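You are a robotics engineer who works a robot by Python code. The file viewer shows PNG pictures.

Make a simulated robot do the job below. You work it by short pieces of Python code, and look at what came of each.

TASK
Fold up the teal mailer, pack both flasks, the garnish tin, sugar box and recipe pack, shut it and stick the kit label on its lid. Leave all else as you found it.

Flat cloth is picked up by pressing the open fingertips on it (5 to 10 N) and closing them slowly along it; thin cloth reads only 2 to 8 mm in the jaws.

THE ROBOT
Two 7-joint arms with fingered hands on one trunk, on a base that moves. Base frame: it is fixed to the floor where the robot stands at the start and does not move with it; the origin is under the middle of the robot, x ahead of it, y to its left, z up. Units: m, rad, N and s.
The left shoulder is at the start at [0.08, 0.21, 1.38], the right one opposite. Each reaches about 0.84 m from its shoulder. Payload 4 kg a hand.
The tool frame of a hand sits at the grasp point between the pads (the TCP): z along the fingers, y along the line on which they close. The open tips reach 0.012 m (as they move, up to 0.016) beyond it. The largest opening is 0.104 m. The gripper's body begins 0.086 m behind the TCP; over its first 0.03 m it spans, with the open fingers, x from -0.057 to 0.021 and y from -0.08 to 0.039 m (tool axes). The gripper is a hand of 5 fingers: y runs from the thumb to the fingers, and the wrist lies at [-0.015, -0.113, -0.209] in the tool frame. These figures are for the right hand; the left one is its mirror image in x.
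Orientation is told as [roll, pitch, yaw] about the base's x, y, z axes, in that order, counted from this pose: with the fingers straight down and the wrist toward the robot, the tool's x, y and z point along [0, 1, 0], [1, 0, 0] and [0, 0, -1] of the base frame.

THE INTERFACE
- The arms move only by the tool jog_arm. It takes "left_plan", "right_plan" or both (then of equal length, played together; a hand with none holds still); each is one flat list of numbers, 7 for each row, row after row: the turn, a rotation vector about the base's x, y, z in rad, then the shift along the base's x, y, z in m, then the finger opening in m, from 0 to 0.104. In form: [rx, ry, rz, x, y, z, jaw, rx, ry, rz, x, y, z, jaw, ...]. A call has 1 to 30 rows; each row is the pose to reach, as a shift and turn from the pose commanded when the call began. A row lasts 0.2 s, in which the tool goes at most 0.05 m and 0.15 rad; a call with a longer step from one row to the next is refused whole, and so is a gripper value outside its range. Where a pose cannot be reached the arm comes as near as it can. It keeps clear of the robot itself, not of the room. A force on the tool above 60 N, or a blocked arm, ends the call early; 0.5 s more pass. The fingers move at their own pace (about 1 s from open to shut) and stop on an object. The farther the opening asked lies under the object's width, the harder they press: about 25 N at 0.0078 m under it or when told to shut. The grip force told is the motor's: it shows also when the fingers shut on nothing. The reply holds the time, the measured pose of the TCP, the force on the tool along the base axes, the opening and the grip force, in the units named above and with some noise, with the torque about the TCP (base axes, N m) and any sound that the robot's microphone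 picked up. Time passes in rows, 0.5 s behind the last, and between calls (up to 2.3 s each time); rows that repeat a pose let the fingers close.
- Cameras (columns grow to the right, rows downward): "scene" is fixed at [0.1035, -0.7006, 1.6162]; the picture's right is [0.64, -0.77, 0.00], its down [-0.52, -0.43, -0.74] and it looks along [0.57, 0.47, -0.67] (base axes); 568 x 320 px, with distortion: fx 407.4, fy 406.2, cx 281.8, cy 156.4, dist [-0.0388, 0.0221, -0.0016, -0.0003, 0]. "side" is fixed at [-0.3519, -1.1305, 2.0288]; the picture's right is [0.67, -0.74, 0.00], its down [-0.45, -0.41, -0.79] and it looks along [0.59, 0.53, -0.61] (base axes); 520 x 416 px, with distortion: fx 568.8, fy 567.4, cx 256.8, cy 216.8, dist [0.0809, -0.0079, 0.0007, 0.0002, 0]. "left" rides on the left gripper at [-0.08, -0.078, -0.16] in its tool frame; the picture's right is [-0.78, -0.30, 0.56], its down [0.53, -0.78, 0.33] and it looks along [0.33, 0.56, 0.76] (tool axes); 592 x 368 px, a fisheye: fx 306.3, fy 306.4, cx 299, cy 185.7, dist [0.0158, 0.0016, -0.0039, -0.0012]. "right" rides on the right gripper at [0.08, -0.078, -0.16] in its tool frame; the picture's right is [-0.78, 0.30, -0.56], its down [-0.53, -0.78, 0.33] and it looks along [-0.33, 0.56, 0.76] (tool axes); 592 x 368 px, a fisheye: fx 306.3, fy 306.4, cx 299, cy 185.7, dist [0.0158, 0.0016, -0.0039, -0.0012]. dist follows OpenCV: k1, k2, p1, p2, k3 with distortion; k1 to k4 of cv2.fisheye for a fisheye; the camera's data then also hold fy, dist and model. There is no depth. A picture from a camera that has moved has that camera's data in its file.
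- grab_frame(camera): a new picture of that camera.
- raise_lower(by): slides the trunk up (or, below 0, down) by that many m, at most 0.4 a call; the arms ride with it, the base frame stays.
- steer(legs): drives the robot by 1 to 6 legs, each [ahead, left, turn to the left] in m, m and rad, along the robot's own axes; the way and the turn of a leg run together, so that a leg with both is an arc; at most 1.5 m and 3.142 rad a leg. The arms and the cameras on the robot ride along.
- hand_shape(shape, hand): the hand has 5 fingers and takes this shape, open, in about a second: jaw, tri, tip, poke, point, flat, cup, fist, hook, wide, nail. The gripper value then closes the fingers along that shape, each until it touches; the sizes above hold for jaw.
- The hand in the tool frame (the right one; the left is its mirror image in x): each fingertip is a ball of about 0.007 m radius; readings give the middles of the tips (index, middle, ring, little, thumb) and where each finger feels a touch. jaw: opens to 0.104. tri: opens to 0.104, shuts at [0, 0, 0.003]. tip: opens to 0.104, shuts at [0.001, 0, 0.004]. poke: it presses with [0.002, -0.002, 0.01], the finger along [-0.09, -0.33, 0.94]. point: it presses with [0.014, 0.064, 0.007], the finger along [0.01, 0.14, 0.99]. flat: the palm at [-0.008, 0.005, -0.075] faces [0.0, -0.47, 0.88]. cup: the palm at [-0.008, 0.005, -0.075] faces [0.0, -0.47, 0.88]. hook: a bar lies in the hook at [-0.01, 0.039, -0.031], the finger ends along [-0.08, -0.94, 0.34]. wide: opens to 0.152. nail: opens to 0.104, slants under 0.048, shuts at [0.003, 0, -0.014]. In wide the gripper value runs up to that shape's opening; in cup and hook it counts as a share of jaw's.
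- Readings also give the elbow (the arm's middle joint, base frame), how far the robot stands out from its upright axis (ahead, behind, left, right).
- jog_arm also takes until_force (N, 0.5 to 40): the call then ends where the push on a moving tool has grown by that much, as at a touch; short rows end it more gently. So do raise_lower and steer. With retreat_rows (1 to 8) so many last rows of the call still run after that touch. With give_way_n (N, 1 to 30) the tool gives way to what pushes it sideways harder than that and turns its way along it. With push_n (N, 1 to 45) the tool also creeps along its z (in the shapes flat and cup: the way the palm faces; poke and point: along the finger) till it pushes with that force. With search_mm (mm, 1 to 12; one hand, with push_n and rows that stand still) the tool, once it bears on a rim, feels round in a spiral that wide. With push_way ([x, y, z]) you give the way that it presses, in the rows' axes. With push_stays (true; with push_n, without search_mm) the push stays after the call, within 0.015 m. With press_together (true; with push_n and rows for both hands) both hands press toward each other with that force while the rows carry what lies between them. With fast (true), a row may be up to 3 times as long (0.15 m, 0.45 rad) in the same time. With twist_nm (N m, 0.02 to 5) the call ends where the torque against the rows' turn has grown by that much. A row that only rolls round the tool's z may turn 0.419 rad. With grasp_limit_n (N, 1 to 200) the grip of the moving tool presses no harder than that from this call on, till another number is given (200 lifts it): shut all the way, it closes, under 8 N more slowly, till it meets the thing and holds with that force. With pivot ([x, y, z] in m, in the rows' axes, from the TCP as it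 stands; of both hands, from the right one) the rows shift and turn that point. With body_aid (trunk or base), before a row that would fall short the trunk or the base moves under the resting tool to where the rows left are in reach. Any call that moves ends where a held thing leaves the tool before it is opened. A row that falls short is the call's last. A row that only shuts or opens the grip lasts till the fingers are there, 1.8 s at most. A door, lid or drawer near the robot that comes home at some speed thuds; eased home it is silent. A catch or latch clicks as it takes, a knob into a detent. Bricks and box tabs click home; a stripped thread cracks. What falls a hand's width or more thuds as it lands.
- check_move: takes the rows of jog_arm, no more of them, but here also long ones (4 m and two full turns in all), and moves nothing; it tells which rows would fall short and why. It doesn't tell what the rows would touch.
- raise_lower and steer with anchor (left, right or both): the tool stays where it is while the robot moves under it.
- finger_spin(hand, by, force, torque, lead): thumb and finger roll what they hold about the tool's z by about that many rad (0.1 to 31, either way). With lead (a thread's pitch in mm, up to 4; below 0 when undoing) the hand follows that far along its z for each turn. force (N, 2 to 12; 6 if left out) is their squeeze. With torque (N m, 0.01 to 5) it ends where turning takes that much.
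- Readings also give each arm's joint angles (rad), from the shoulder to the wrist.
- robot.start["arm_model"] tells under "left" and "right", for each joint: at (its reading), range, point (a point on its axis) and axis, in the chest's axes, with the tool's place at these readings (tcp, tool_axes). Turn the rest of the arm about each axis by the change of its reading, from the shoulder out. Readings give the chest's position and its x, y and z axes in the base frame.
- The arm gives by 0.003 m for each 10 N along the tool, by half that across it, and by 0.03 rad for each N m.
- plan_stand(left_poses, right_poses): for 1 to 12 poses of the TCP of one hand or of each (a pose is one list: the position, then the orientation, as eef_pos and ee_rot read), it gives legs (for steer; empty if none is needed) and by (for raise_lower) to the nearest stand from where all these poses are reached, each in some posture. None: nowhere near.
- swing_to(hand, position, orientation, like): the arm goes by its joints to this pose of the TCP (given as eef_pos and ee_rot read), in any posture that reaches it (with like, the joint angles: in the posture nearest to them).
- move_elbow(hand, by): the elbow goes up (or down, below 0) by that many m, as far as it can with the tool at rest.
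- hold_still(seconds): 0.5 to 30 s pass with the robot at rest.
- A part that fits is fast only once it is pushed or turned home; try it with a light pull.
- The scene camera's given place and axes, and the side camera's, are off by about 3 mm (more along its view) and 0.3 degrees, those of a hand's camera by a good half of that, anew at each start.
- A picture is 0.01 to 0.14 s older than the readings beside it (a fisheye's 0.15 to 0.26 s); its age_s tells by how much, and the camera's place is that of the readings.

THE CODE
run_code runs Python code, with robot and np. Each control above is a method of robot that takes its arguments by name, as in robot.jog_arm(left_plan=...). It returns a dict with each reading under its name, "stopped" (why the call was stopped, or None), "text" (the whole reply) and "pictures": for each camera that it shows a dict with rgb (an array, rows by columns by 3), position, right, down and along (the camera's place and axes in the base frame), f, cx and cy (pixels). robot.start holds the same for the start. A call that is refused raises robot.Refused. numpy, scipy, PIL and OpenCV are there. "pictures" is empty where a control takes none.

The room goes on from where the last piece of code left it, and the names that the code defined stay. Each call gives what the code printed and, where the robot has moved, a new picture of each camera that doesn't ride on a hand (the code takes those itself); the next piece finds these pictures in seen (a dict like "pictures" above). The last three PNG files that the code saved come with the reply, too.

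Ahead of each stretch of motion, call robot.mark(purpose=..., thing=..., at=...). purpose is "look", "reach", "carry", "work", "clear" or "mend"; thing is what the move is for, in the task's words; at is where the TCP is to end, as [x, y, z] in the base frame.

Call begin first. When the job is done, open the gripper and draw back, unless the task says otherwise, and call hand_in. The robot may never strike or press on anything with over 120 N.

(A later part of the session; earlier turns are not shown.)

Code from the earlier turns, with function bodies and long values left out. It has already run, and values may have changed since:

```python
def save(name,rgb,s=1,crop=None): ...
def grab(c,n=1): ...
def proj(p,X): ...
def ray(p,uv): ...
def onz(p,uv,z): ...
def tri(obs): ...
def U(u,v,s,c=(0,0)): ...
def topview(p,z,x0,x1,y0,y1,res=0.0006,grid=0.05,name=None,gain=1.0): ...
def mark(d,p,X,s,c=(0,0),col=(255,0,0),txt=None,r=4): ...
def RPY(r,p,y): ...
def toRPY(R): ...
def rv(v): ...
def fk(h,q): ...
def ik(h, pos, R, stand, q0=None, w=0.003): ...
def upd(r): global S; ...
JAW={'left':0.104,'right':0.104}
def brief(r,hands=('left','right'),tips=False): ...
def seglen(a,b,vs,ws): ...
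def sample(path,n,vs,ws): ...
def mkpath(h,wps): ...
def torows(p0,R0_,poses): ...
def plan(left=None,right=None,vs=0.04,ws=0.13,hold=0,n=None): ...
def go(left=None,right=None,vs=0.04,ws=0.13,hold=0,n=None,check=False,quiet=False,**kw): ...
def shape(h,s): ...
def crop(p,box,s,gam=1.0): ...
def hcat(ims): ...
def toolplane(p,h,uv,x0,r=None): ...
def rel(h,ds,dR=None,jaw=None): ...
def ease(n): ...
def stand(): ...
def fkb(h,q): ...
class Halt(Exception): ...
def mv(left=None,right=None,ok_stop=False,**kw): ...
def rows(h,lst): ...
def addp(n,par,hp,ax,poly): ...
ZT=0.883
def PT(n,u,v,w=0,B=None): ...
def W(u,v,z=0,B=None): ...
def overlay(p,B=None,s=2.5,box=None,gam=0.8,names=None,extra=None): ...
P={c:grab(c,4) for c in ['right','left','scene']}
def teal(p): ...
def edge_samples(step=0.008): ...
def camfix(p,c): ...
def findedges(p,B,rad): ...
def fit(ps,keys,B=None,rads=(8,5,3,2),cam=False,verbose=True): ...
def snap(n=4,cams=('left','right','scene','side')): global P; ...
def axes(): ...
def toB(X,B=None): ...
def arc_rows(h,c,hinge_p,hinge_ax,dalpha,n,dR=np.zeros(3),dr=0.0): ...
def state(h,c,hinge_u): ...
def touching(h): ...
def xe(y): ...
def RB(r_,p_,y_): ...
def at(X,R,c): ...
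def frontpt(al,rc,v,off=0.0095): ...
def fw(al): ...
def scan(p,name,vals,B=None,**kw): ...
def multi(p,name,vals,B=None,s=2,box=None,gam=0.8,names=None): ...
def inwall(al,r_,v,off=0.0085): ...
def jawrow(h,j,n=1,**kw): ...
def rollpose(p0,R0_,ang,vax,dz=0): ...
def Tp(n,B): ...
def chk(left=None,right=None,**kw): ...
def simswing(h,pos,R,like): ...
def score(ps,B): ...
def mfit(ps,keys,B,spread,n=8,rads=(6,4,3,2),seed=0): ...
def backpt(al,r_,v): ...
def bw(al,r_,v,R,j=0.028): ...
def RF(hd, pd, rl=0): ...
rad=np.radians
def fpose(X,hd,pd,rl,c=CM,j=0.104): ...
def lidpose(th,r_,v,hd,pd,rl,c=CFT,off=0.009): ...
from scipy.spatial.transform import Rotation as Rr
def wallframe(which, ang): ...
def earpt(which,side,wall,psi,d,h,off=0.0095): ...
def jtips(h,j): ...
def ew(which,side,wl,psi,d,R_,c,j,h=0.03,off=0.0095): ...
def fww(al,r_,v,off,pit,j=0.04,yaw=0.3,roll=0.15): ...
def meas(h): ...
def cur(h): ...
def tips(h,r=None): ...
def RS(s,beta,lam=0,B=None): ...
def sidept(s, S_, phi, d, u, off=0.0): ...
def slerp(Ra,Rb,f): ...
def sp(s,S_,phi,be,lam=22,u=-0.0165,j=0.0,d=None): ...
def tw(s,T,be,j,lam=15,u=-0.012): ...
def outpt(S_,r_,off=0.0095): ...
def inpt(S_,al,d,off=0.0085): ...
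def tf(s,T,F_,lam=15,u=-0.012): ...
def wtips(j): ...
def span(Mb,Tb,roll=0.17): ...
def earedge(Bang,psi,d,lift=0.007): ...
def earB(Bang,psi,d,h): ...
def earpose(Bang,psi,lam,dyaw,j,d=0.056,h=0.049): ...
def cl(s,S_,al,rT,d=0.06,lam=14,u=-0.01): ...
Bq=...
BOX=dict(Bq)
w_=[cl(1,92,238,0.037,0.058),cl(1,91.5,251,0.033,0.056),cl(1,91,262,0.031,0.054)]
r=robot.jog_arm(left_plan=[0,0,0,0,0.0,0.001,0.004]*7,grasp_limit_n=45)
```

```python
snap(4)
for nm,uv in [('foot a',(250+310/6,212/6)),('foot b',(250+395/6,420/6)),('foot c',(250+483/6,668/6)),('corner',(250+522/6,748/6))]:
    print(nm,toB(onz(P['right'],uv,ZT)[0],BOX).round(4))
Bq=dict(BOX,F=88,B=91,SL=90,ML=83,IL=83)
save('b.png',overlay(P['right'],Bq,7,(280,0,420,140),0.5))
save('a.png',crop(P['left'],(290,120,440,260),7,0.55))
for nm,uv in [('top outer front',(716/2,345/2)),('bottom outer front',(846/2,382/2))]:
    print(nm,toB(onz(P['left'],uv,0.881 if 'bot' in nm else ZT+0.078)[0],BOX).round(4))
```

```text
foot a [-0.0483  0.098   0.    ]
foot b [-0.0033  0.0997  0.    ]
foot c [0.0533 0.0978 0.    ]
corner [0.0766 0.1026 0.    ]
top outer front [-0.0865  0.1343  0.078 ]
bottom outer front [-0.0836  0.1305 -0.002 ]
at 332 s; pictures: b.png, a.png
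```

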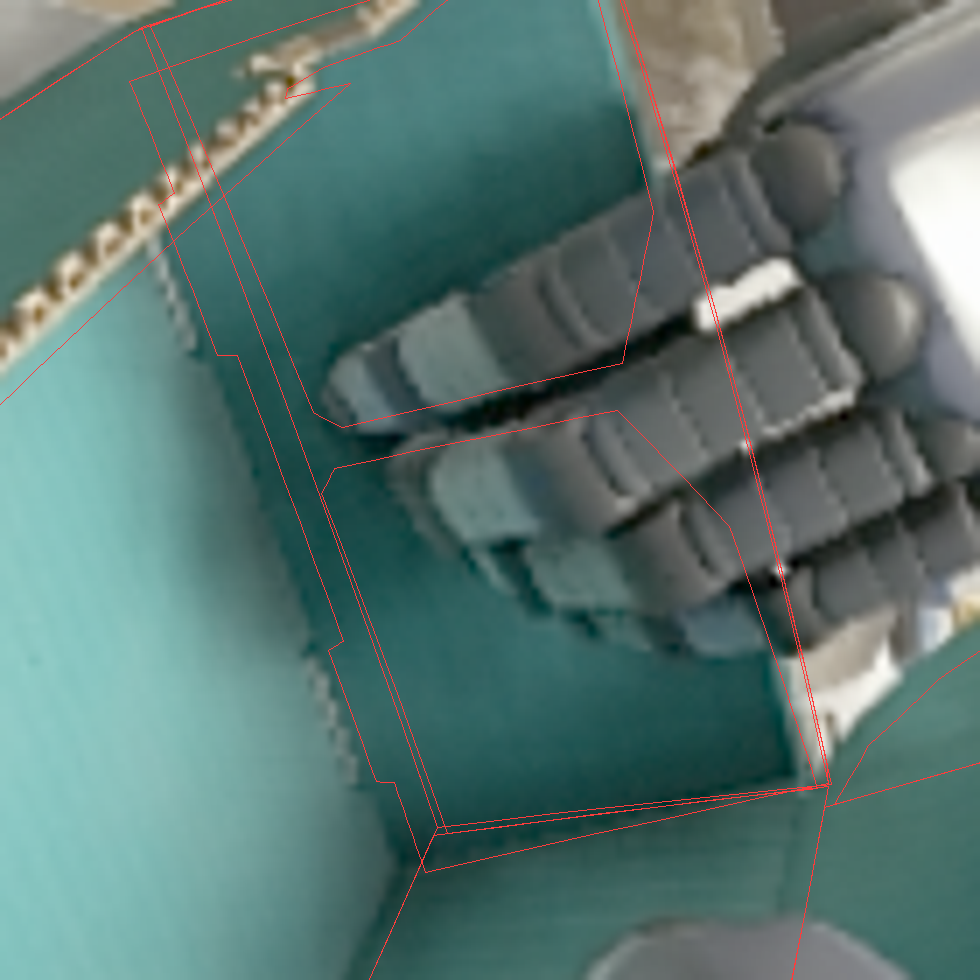

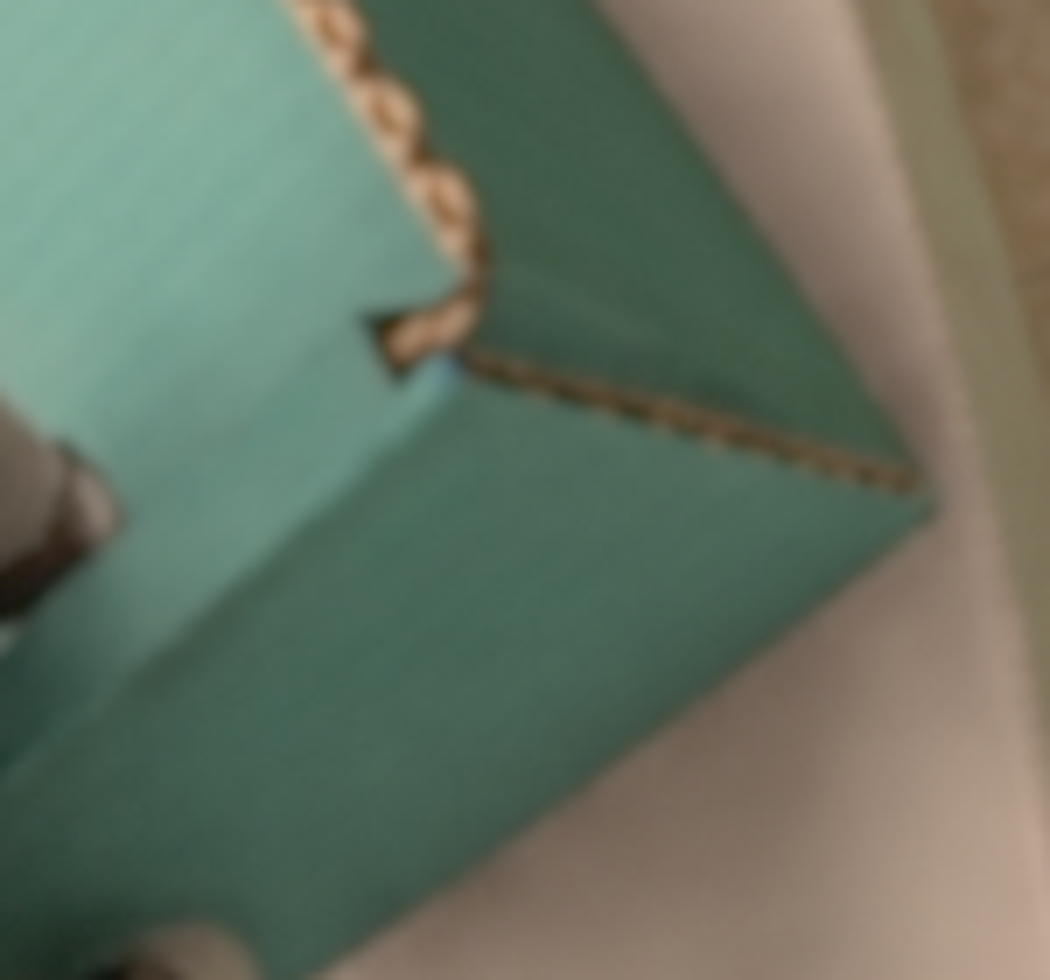

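```python
ex,ey,ez=axes()
def snd(r): return [l for l in r['text'].split('\n') if any(k in l.lower() for k in ('sound','click','heard','micro'))]
pl=[]
for i in range(1,7):
    pl+=list(-ex*0.034*i)+[0,0,0.0008,0.0]
pl+=pl[-7:]*2
r=robot.jog_arm(left_plan=[float(x) for x in pl]); upd(r); JAW['left']=0.0; brief(r,tips=True); print(snd(r))
snap(3)
save('b.png',crop(P['right'],(250,0,420,150),6,0.55))
save('c.png',P['left']['rgb'],2)
```

```text
t 333.6 stopped: None
  left [0.6783 0.3531 0.9177] rot [ 0.246 -0.108 -1.496] F [-2.4  1.3  0. ] T [ 0.09  0.07 -0.1 ] op 0.0143 g 25.2 q [ 0.76  0.02 -0.57  1.74  0.78 -1.58 -1.67]
    tips [[-0.0068, 0.011, 0.0019], [0.0112, 0.012, 0.0024], [0.0279, 0.0134, -0.0011], [0.0433, 0.0135, -0.0119], [0.0004, -0.007, 0.0004]]
  right [0.729  0.1135 0.9332] rot [-0.524  0.001  1.765] F [ 2.  -2.3  0.7] T [ 0.05 -0.02 -0.11] op 0.0001 g 20.1 q [-0.02  0.11  0.13  1.69  0.75 -1.53 -1.98]
    tips [[0.0074, 0.0036, 0.0041], [-0.0113, 0.0036, 0.0017], [-0.0267, 0.0024, -0.0013], [-0.0437, 0.0022, -0.0118], [0.0014, -0.009, 0.0034]]
  > left_mean force: [-1.24, 1.79, -0.15]
  > left_touch: [[-0.0054, 0.0071, 0.0021], [0.0115, 0.0067, 0.0012], [0.0284, 0.0074, -0.0015], [0.043, 0.0084, -0.0126], [0.0005, -0.0016, 0.0004]]
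  > right_mean force: [1.6, -2.48, 0.44]
  > right_touch: [[0.0066, 0.0003, 0.0049], [-0.0104, -0.0033, 0.0017], -, -, [-0.0003, -0.0043, 0.0034]]
  > left joints allow a turn about the tool's z of: [3.84, -1.047]
  > stops so far: 3
[]
at 334 s; pictures: scene, side, b.png, c.png
```

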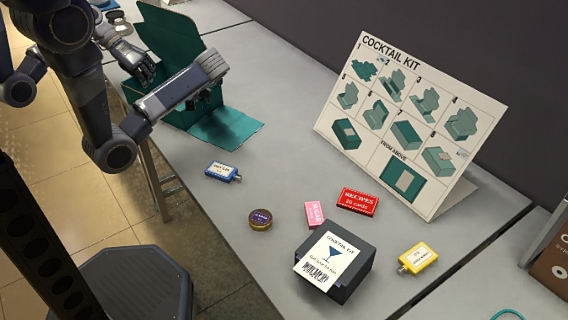

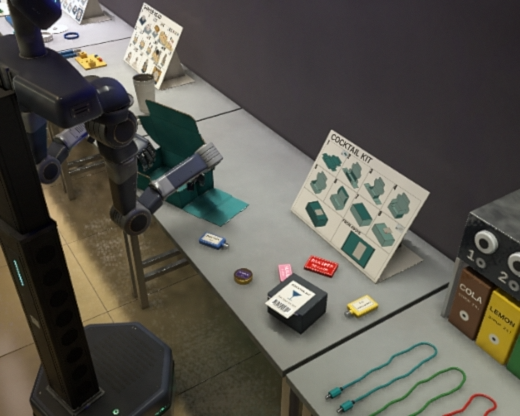

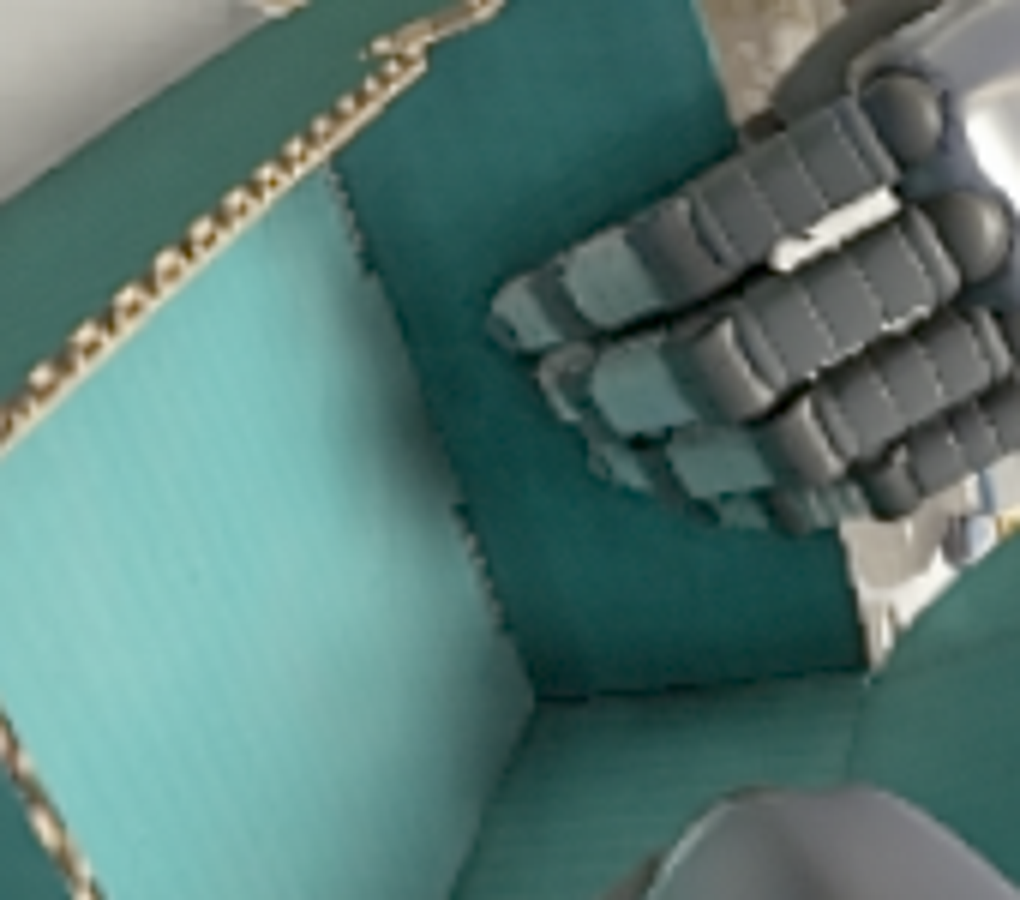

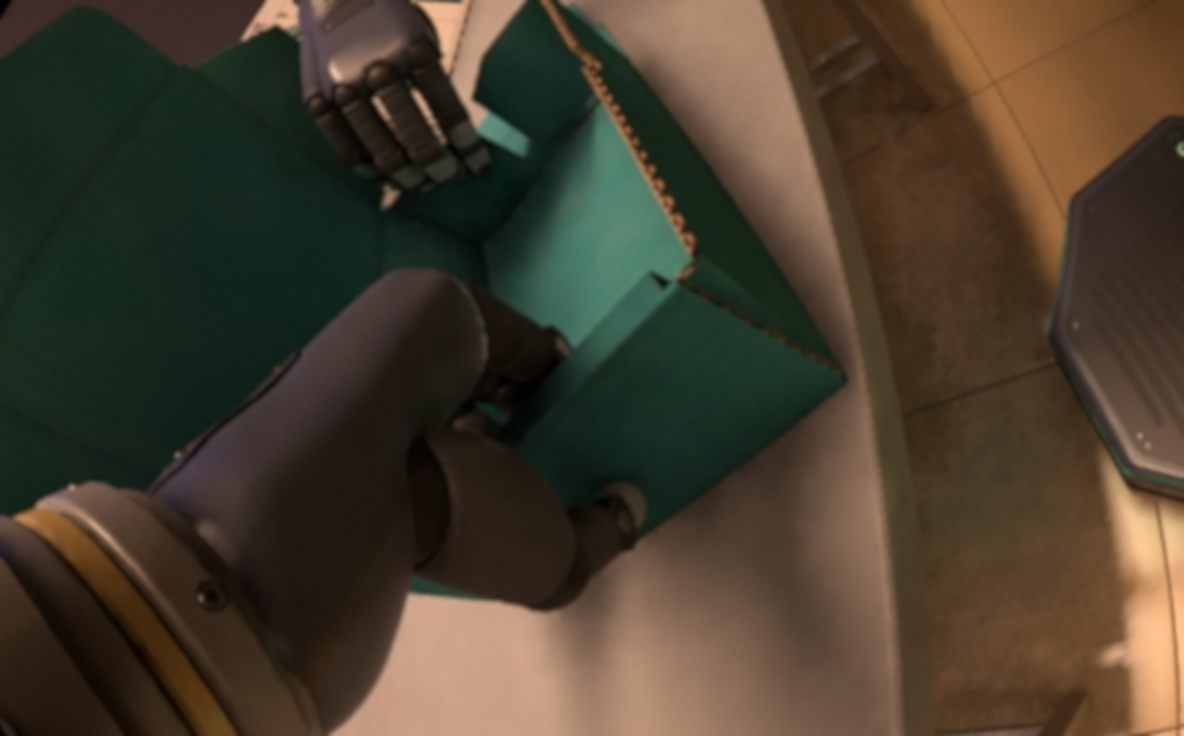

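```python
print(r['text'][-700:])
pl=[]
for i in range(1,6):
    pl+=list(ex*0.03*i)+[0,0,-0.0004*i,0.0]
pl+=pl[-7:]*2
r=robot.jog_arm(left_plan=[float(x) for x in pl]); upd(r); brief(r,tips=True); print(snd(r)); print([k for k in r.keys() if not k.startswith(('left_','right_'))])
snap(3)
save('b.png',crop(P['right'],(250,0,420,150),6,0.55))
for nm,uv in [('corner',(250+535/6,700/6)),('foot',(250+420/6,400/6))]:
    print(nm,toB(onz(P['right'],uv,ZT)[0],BOX).round(4))
```

```text
wide
right_fingertips: [[0.0074, 0.0036, 0.0041], [-0.0113, 0.0036, 0.0017], [-0.0267, 0.0024, -0.0013], [-0.0437, 0.0022, -0.0118], [0.0014, -0.009, 0.0034]]
right_touch: [[0.0066, 0.0003, 0.0049], [-0.0104, -0.0033, 0.0017], -, -, [-0.0003, -0.0043, 0.0034]]
right_joint angles: [-0.017, 0.108, 0.127, 1.688, 0.752, -1.527, -1.981]
right_elbow: [0.3746, 0.0168, 1.0334]
left joints allow a turn about the tool's z of: [3.84, -1.047]
trunk travel left (down, up): [-0.712, 0.128]
robot x, y, heading: [0.2805, 0.2237, 0.002]
stands out: [0.489, 0.27, 0.317, 0.294]
chest position: [0.2833, 0.223, 1.3364]
chest axes: [[1.0, 0.0028, -0.0017], [-0.0028, 1.0, 0.0], [0.0017, 0.0, 1.0]]
stops so far: 3
t 335.1 stopped: None
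  left [0.678  0.3533 0.917 ] rot [ 0.241  0.036 -1.495] F [-2.2  3.2  4. ] T [-0.03 -0.01  0.  ] op 0.013 g 24.6 q [ 0.69  0.03 -0.63  1.79  0.63 -1.57 -1.57]
    tips [[-0.0068, 0.0116, 0.0017], [0.0096, 0.0108, 0.0012], [0.0268, 0.0124, -0.0009], [0.0425, 0.0125, -0.0127], [-0.0012, -0.0071, 0.0005]]
  right [0.7286 0.1136 0.9332] rot [-0.524  0.001  1.765] F [ 0.9 -2.2  0.8] T [ 0.05 -0.03 -0.11] op 0.0001 g 19.7 q [-0.02  0.11  0.13  1.69  0.75 -1.53 -1.98]
    tips [[0.0074, 0.0036, 0.0041], [-0.0113, 0.0036, 0.0017], [-0.0267, 0.0024, -0.0013], [-0.0437, 0.0022, -0.0118], [0.0014, -0.009, 0.0034]]
  > left_mean force: [-2.2, 2.9, 3.35]
  > left_touch: [[-0.0075, 0.0072, 0.0026], [0.0101, 0.0074, 0.002], [0.0271, 0.0066, -0.0015], -, [-0.0006, -0.0029, 0.001]]
  > right_mean force: [1.52, -2.37, 0.26]
  > right_touch: [[0.0072, -0.0001, 0.0039], [-0.0105, -0.0027, 0.0021], -, -, [0.0009, -0.0039, 0.0034]]
  > left joints allow a turn about the tool's z of: [3.665, -0.873]
  > stops so far: 3
[]
['stopped', 'text', 'time_s', "left joints allow a turn about the tool's z of", 'trunk travel left (down, up)', 'robot x, y, heading', 'stands out', 'chest position', 'chest axes', 'stops so far', 'pictures']
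corner [0.0736 0.1169 0.    ]
foot [-0.0013  0.1135  0.    ]
at 335 s; pictures: scene, side, b.png
```

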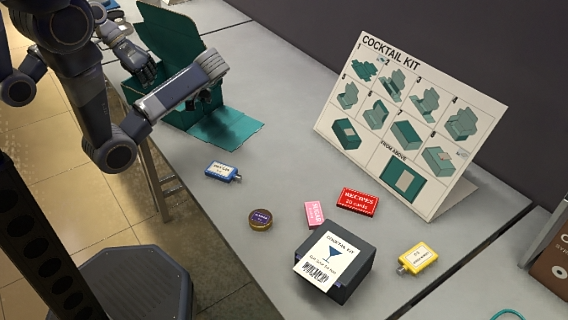

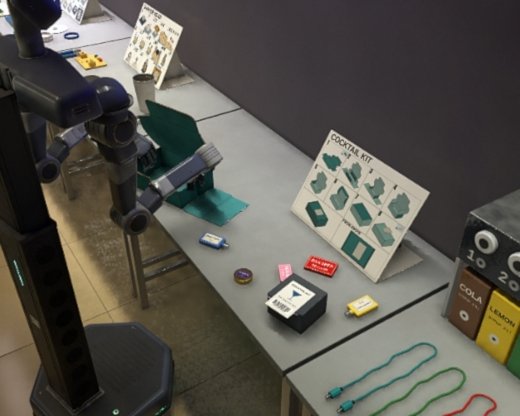

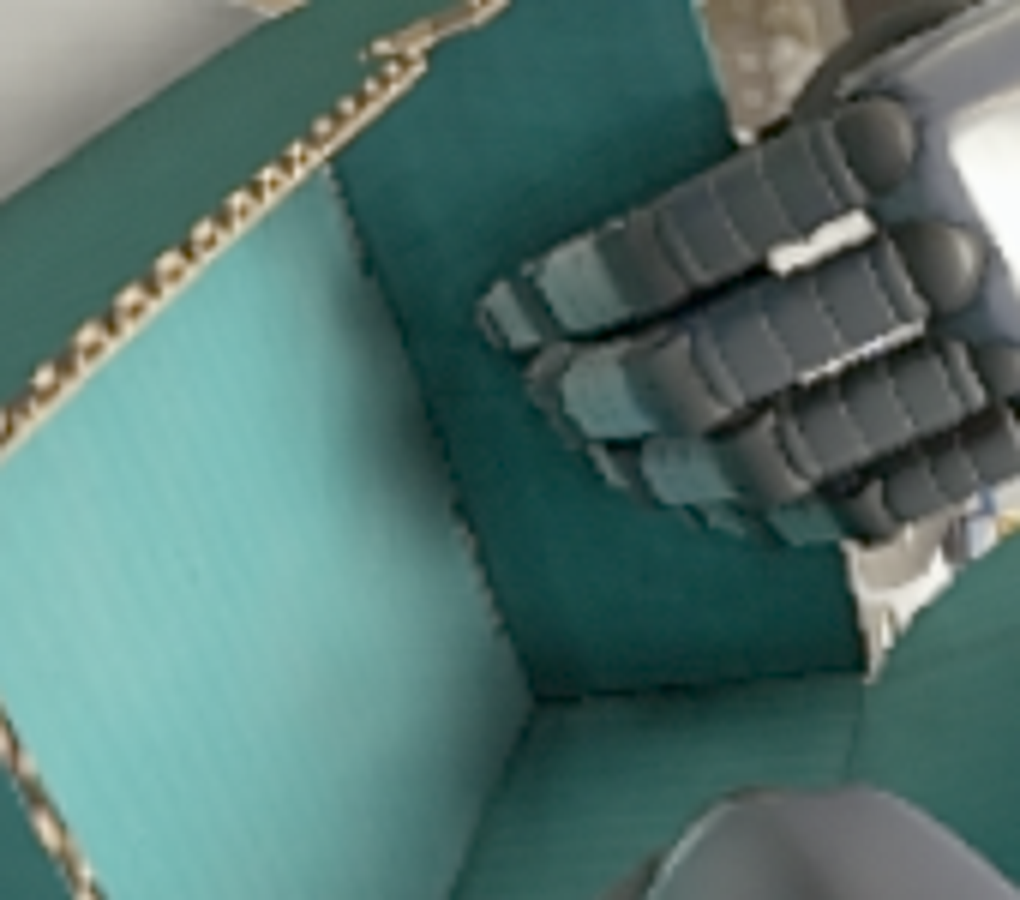

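```python
r=robot.jog_arm(left_plan=[0,0,0,0,-0.003,0.001,0.024]*1); upd(r); JAW['left']=0.024; brief(r,hands=('left',),tips=True); print(snd(r))
snap(4)
save('b.png',crop(P['right'],(250,0,420,150),6,0.55))
save('c.png',P['left']['rgb'],2)
```

```text
t 335.8 stopped: None
  left [0.6787 0.3506 0.9172] rot [ 0.242  0.037 -1.496] F [-0.5  2.4  0.2] T [ 0.    0.   -0.01] op 0.018 g 0.1 q [ 0.69  0.03 -0.63  1.79  0.62 -1.57 -1.56]
    tips [[-0.0058, 0.0142, 0.0029], [0.0098, 0.0138, 0.0018], [0.0266, 0.0145, -0.0005], [0.0428, 0.0138, -0.0121], [-0.0017, -0.0122, 0.0028]]
  > left_touch: [-, -, -, -, [-0.0008, -0.0048, 0.0021]]
  > right_touch: [[0.0072, -0.0003, 0.004], [-0.0097, -0.0029, 0.0016], -, -, [0.0005, -0.0042, 0.0029]]
  > left joints allow a turn about the tool's z of: [3.665, -0.873]
  > heard: click, click
  > stops so far: 3
['heard: click, click']
at 336 s; pictures: scene, side, b.png, c.png
```

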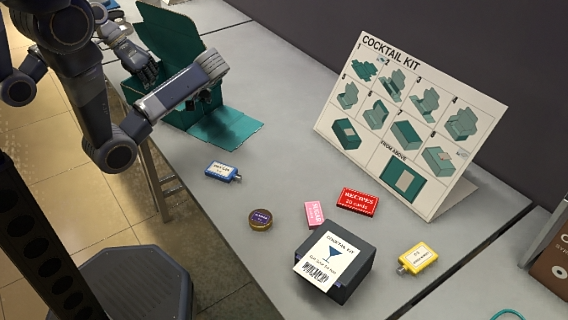

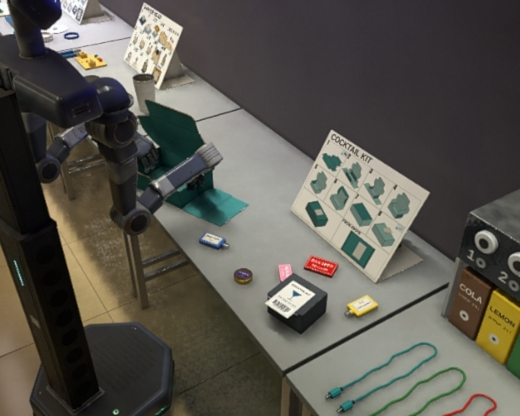

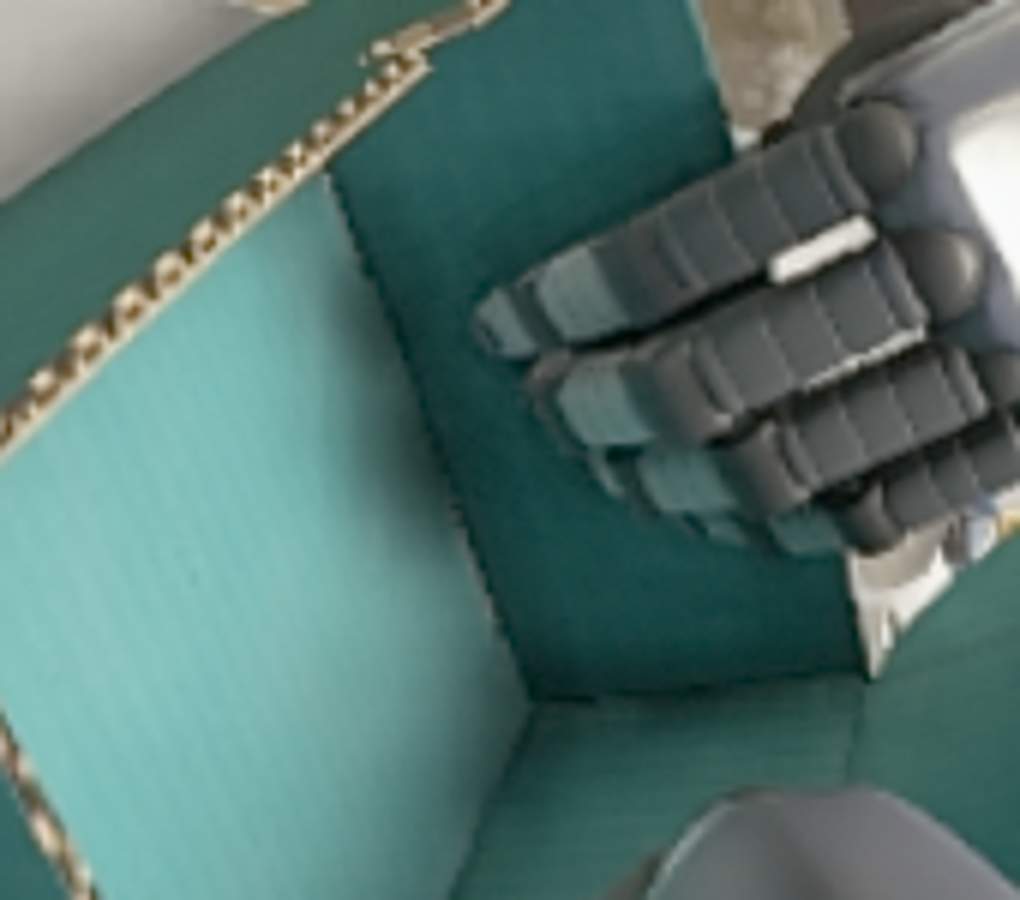

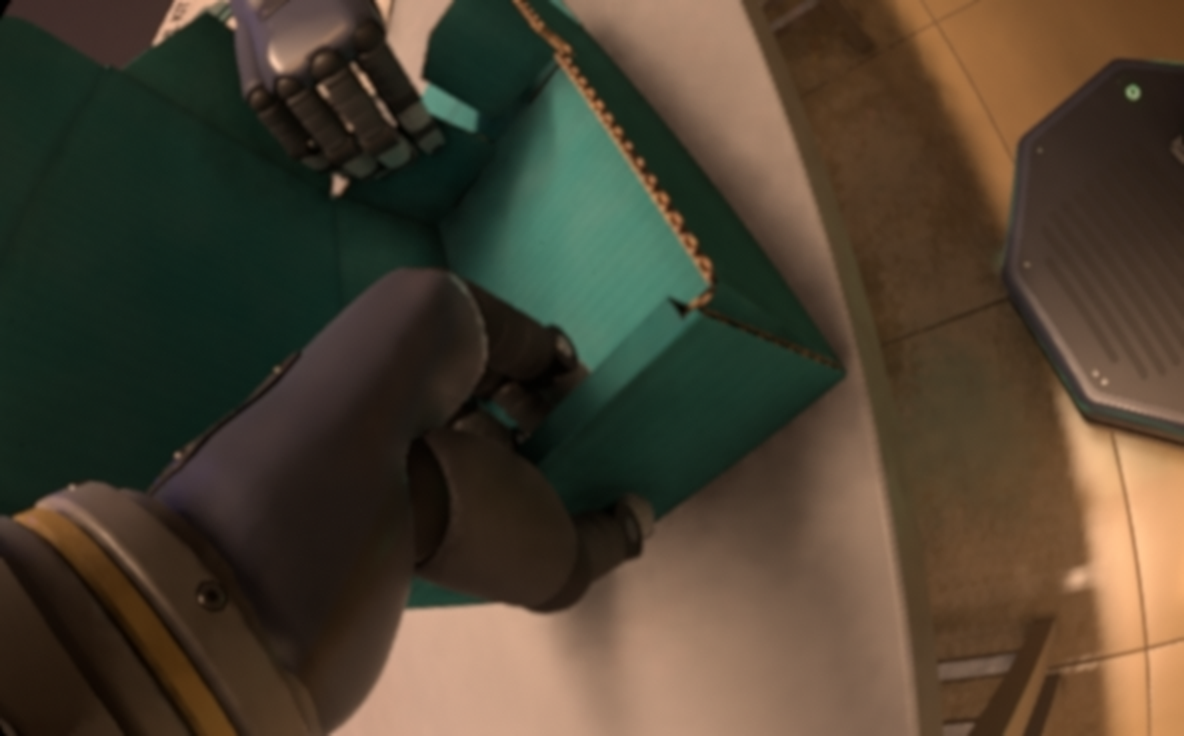

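```python
BOX.update(SL=90,ML=90,IL=90,EFL=90,EBL=90,F=89,B=90.5)
Bq=mfit([P['right'],P['scene'],P['side']],['Lid','EFR','x','y','yaw'],BOX,{'Lid':2,'EFR':2,'x':0.001,'y':0.001,'yaw':0.005},n=4); BOX=dict(Bq)
CLR=np.array([0.0275,0.029,0.0])
def lidin(ab,r_,v,off=0.0075):
    a=rad(ab); return W(0.0805+r_*np.cos(a)-off*np.sin(a),v,0.0775+r_*np.sin(a)+off*np.cos(a))
pl,Rl=cur('left')
Rli=RS(1,88,28)
w_=[(pl+[0,0.002,0.012],Rl,0.04),(pl+[-0.008,0.002,0.062],Rl,0.044),(at(lidin(103,0.095,0.055,0.018),Rli,CLR),Rli,0.044)]
w2=[(at(lidin(ab,0.10,0.055),Rli,CLR),Rli,0.044) for ab in (90,72,55,40,25)]
print(chk(left=w_+w2))
robot.mark(purpose='reach',thing='mailer lid',at=w_[-1][0].tolist())
mv(left=w_,vs=0.025,quiet=True)
robot.mark(purpose='work',thing='mailer lid',at=w2[-1][0].tolist())
mv(left=w2,vs=0.012,until_force=5,ok_stop=True)
snap(3)
Bq=mfit([P['right'],P['scene'],P['side']],['Lid','B','WR'],dict(BOX,Lid=-63),{'Lid':12,'B':1,'WR':2},n=6)
save('a.png',overlay(P['scene'],Bq,5,(100,0,320,180)))
save('c.png',overlay(P['left'],Bq,2))
```

```text
717 {'Lid': 14.7635, 'EFR': 88.4724, 'x': 0.697, 'y': 0.225, 'yaw': 0.0877}
8 rows: every row is in reach
True
t 345.4 stopped: None
  left [0.8331 0.3215 0.9956] rot [ 0.489 -0.033 -1.48 ] F [-0.8  0.5  0.3] T [0.02 0.   0.  ] op 0.044 g 0.0 q [ 0.48  0.49 -0.66  1.53  0.83 -1.27 -1.4 ]
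  > left_touch: [-, -, -, [0.0511, 0.0387, -0.026], -]
  > right_touch: [[0.0055, -0.0021, 0.0041], [-0.0112, -0.0031, 0.0016], [-0.0255, -0.004, -0.0024], -, [0.0002, -0.005, 0.0029]]
  > left joints allow a turn about the tool's z of: [2.967, -4.712]
  > stops so far: 3
218 {'Lid': -105.5746, 'B': 102.5192, 'WR': 26.5082}
at 345 s; pictures: scene, side, a.png, c.png
```

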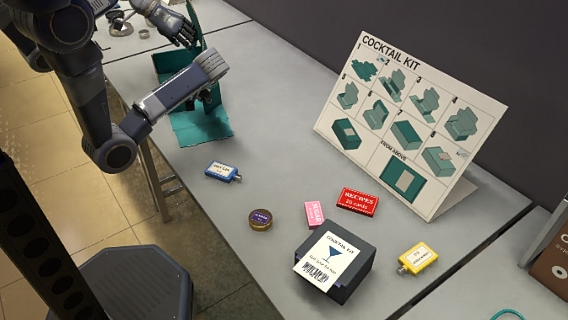

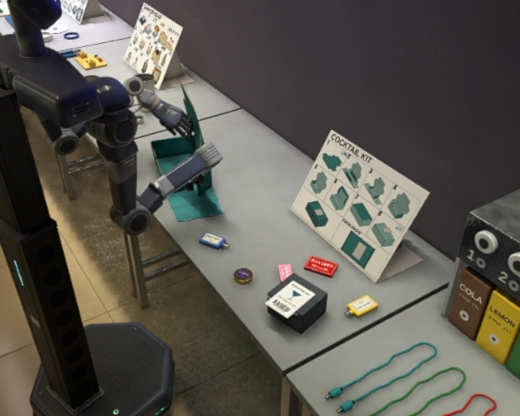

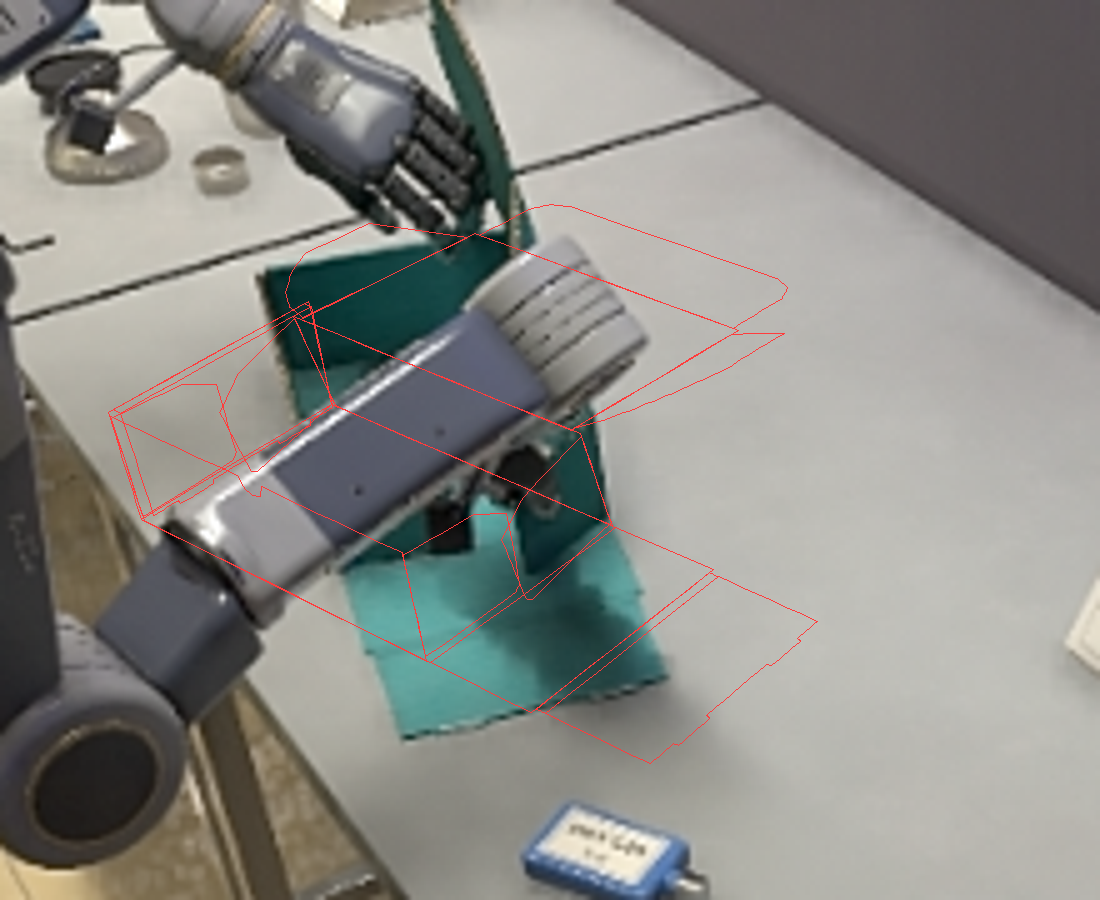

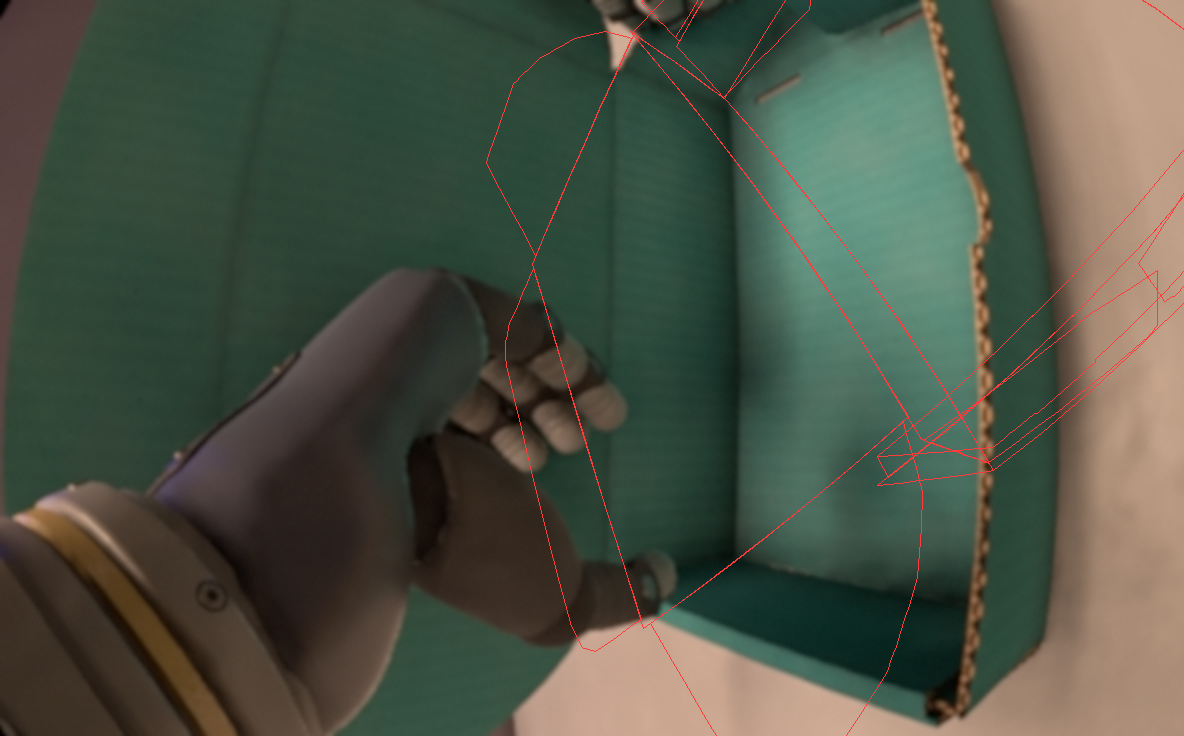

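```python
hx=W(0.0805,-0.1225,0); print(hx)
best=None
for yw in (-0.42,-0.5,-0.58):
    c_=hx[:2]-np.array([np.cos(yw)*0.0805+np.sin(yw)*0.1225,np.sin(yw)*0.0805-np.cos(yw)*0.1225])
    Bt=mfit([P['right'],P['scene'],P['side'],P['left']],['Lid','x','y','yaw','EBR'],dict(BOX,x=c_[0],y=c_[1],yaw=yw,Lid=0,EBR=55),{'Lid':5,'x':0.005,'y':0.005,'yaw':0.02,'EBR':4},n=3)
    if yw==-0.5: Bq=Bt
save('a.png',overlay(P['scene'],Bq,5,(100,0,320,180)))
save('c.png',overlay(P['left'],Bq,2))
save('b.png',overlay(P['right'],Bq,2))
```

```text
[0.7879 0.11   0.883 ]
979 {'Lid': 8.9878, 'x': 0.779, 'y': 0.2655, 'yaw': -0.519, 'EBR': 49.4902}
983 {'Lid': 9.0178, 'x': 0.779, 'y': 0.2654, 'yaw': -0.5191, 'EBR': 50.9612}
977 {'Lid': 9.0961, 'x': 0.7792, 'y': 0.2653, 'yaw': -0.5205, 'EBR': 51.0579}
at 345 s; pictures: a.png, c.png, b.png
```

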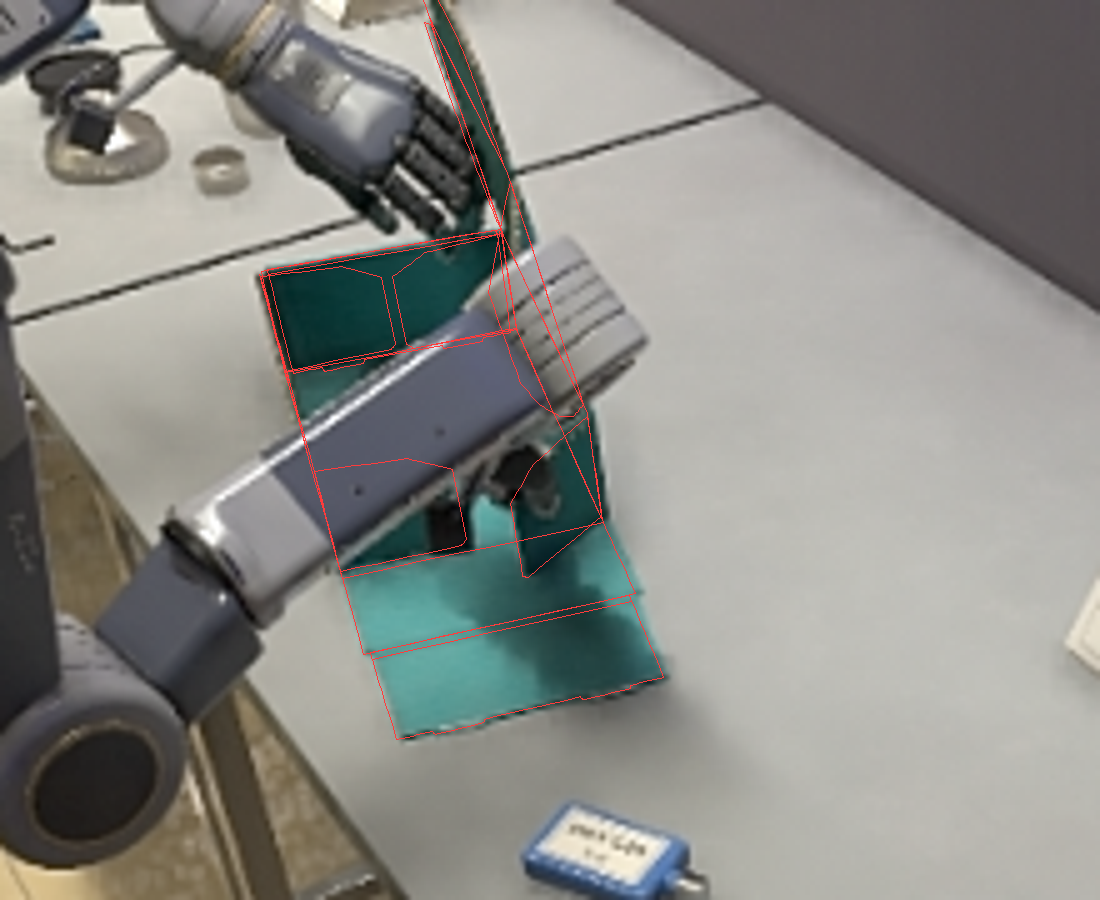

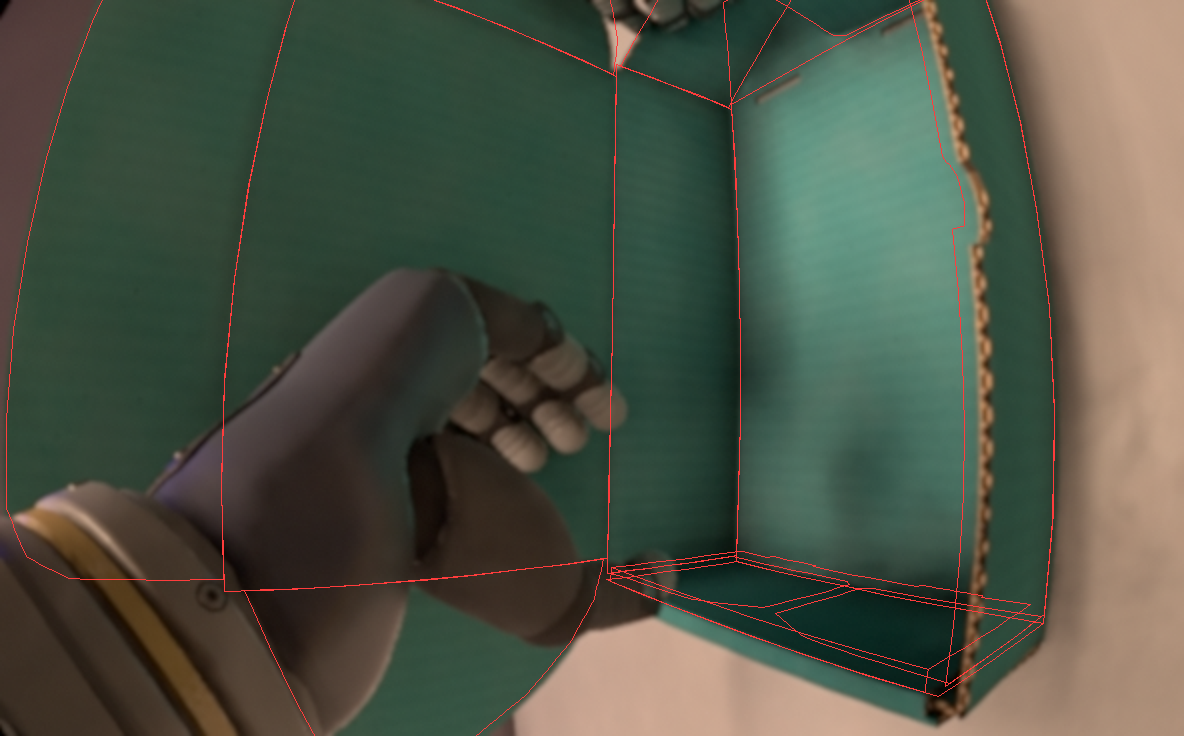

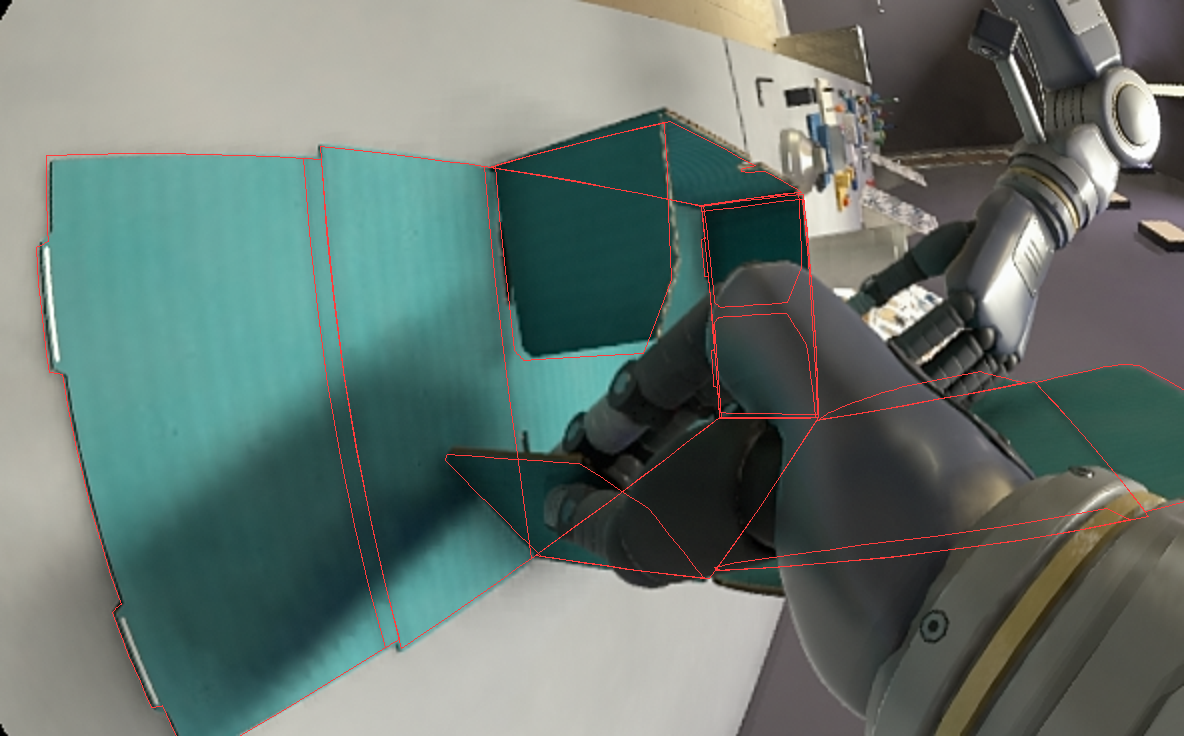

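```python
BOX=dict(Bq)
Rlw=RS(1,90,22)
pw=at(W(0.012,0.1245,0.046),Rlw,np.array([0,0.002,0.002]))
pl,Rl=cur('left'); print(toB(pl,BOX))
w_=[(W(-0.002,0.10,0.118),slerp(Rl,Rlw,0.6),0.044),(W(-0.004,0.1245,0.10),Rlw,0.04),(pw,Rlw,0.036)]
print(chk(left=w_))
robot.mark(purpose='mend',thing='mailer left wall',at=pw.tolist())
mv(left=w_,vs=0.02,until_force=6,ok_stop=True)
jawrow('left',0.0,1,grasp_limit_n=25)
print([toB(t,BOX).round(4) for t in tips('left')])
```

```text
[0.0192 0.0755 0.1126]
7 rows: every row is in reach
True
t 350.5 stopped: None
  left [0.8511 0.3692 0.9313] rot [ 0.387 -0.003 -2.091] F [-0.4 -0.3 -0.4] T [-0.01  0.04  0.  ] op 0.0376 g 0.1 q [ 0.4   0.83 -0.64  0.82  1.2  -1.55 -2.19]
  > right_touch: [[0.006, -0.0009, 0.0033], [-0.0108, -0.0023, 0.0035], [-0.0266, -0.0031, -0.0009], -, [0.0, -0.0055, 0.0029]]
  > left joints allow a turn about the tool's z of: [1.222, -5.236]
  > stops so far: 3
t 352.4 stopped: None
  left [0.8504 0.3693 0.9313] rot [ 0.387  0.001 -2.092] F [-0.5 -0.2  0.8] T [ 0.04 -0.1  -0.21] op 0.0062 g 25.0 q [ 0.4   0.83 -0.64  0.82  1.2  -1.55 -2.19]
  > left_mean force: [-0.39, -0.16, 0.24]
  > left_touch: [[-0.0049, 0.004, 0.0024], [0.0112, 0.0038, 0.0028], [0.0284, 0.0034, -0.0003], [0.0433, 0.0036, -0.0123], [-0.0006, -0.006, 0.0023]]
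  > right_mean force: [-0.05, 0.18, 0.26]
  > right_touch: [[0.0057, -0.0017, 0.0034], [-0.0101, -0.0016, 0.0026], [-0.0259, -0.0032, -0.0006], -, [0.0004, -0.0054, 0.0029]]
  > left joints allow a turn about the tool's z of: [1.222, -5.236]
  > stops so far: 3
[array([0.0062, 0.1175, 0.0442]), array([0.0219, 0.1173, 0.0497]), array([0.0364, 0.1178, 0.0582]), array([0.046 , 0.1176, 0.0751]), array([0.0109, 0.1362, 0.0455])]
at 352 s; pictures: scene, side
```

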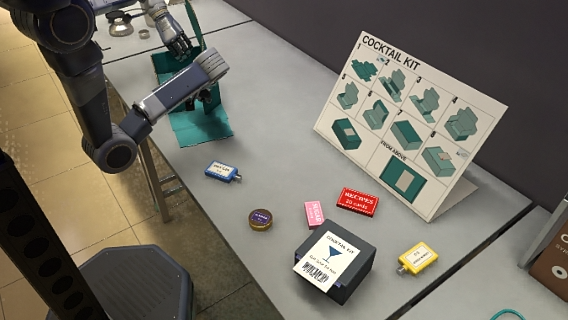

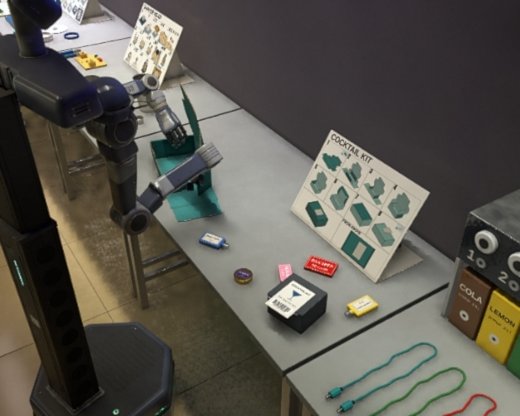

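```python
pr,Rr0=cur('right')
robot.mark(purpose='clear',thing='mailer back right ear',at=(pr-Rr0[:,2]*0.075).tolist())
mv(right=[(pr-Rr0[:,2]*0.003,Rr0,0.035),(pr-Rr0[:,2]*0.075,Rr0,0.04)],vs=0.02,quiet=True)
def movebox(B,x,y,yaw):
    B2=dict(B,x=x,y=y,yaw=yaw); Rz=Rr.from_euler('z',yaw-B['yaw']).as_matrix()
    f=lambda p,R_:(np.array([x,y,0])+Rz@(p-np.array([B['x'],B['y'],0])),Rz@R_)
    return B2,f
B2,f=movebox(BOX,0.722,0.243,-0.15)
pl,Rl=cur('left'); p2,R2=f(pl,Rl)
BOXo=BOX; BOX=B2
CRR=np.array([-0.0275,0.027,0.0]); Rri=RS(-1,88,28)
pr2=at(lidin(99,0.10,-0.045,0.03),Rri,CRR)
pr,Rr0=cur('right')
robot.mark(purpose='mend',thing='mailer (turn it back)',at=p2.tolist())
mv(left=[(p2,R2,0.0)],right=[(pr2,Rri,0.04)],vs=0.015,ws=0.05)
r=robot.jog_arm(left_plan=[0,0,0,0,0,-0.003,0.0]*2); upd(r); brief(r,hands=('left',))
snap(3)
BOX=mfit([P['right'],P['scene'],P['side'],P['left']],['Lid','x','y','yaw','EBR','EFR'],dict(BOX,Lid=12,EBR=62),{'Lid':3,'x':0.003,'y':0.003,'yaw':0.015,'EBR':5,'EFR':2},n=4)
save('a.png',overlay(P['scene'],BOX,5,(100,0,320,180)))
save('b.png',overlay(P['right'],BOX,2))
```

```text
t 355.8 stopped: None
  left [0.7513 0.3669 0.9321] rot [ 0.39  -0.004 -1.723] F [-0.7  0.6  0.2] T [-0.01  0.   -0.06] op 0.0036 g 24.8 q [ 0.71  0.33 -0.71  1.54  0.91 -1.52 -1.78]
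  right [0.7221 0.1716 1.0413] rot [-0.487 -0.039  1.416] F [ 0.2  0.5 -0.4] T [ 0.   -0.01  0.02] op 0.0387 g 0.1 q [-0.19  0.17 -0.01  2.02  0.48 -1.5  -1.23]
  > left_touch: [[-0.0021, 0.0049, 0.0036], [0.0098, 0.0038, 0.0033], [0.026, 0.0015, -0.0015], -, [-0.0005, -0.0046, 0.0028]]
  > left joints allow a turn about the tool's z of: [3.316, -2.443]
  > right joints allow a turn about the tool's z of: [4.887, -3.84]
  > stops so far: 3
t 356.4 stopped: None
  left [0.7516 0.3667 0.9305] rot [ 0.391 -0.002 -1.724] F [0.1 0.6 4. ] T [ 0.01 -0.02 -0.03] op 0.0039 g 25.0 q [ 0.71  0.33 -0.71  1.53  0.91 -1.51 -1.79]
  > left_touch: [[-0.0007, 0.0058, 0.003], [0.0089, 0.0043, 0.0029], [0.0258, 0.0004, -0.0011], -, [-0.0003, -0.0047, 0.0026]]
  > left joints allow a turn about the tool's z of: [3.316, -2.443]
  > stops so far: 3
376 {'Lid': 15.856, 'x': 0.7371, 'y': 0.2398, 'yaw': -0.0374, 'EBR': 90.5805, 'EFR': 87.0734}
at 356 s; pictures: scene, side, a.png, b.png
```

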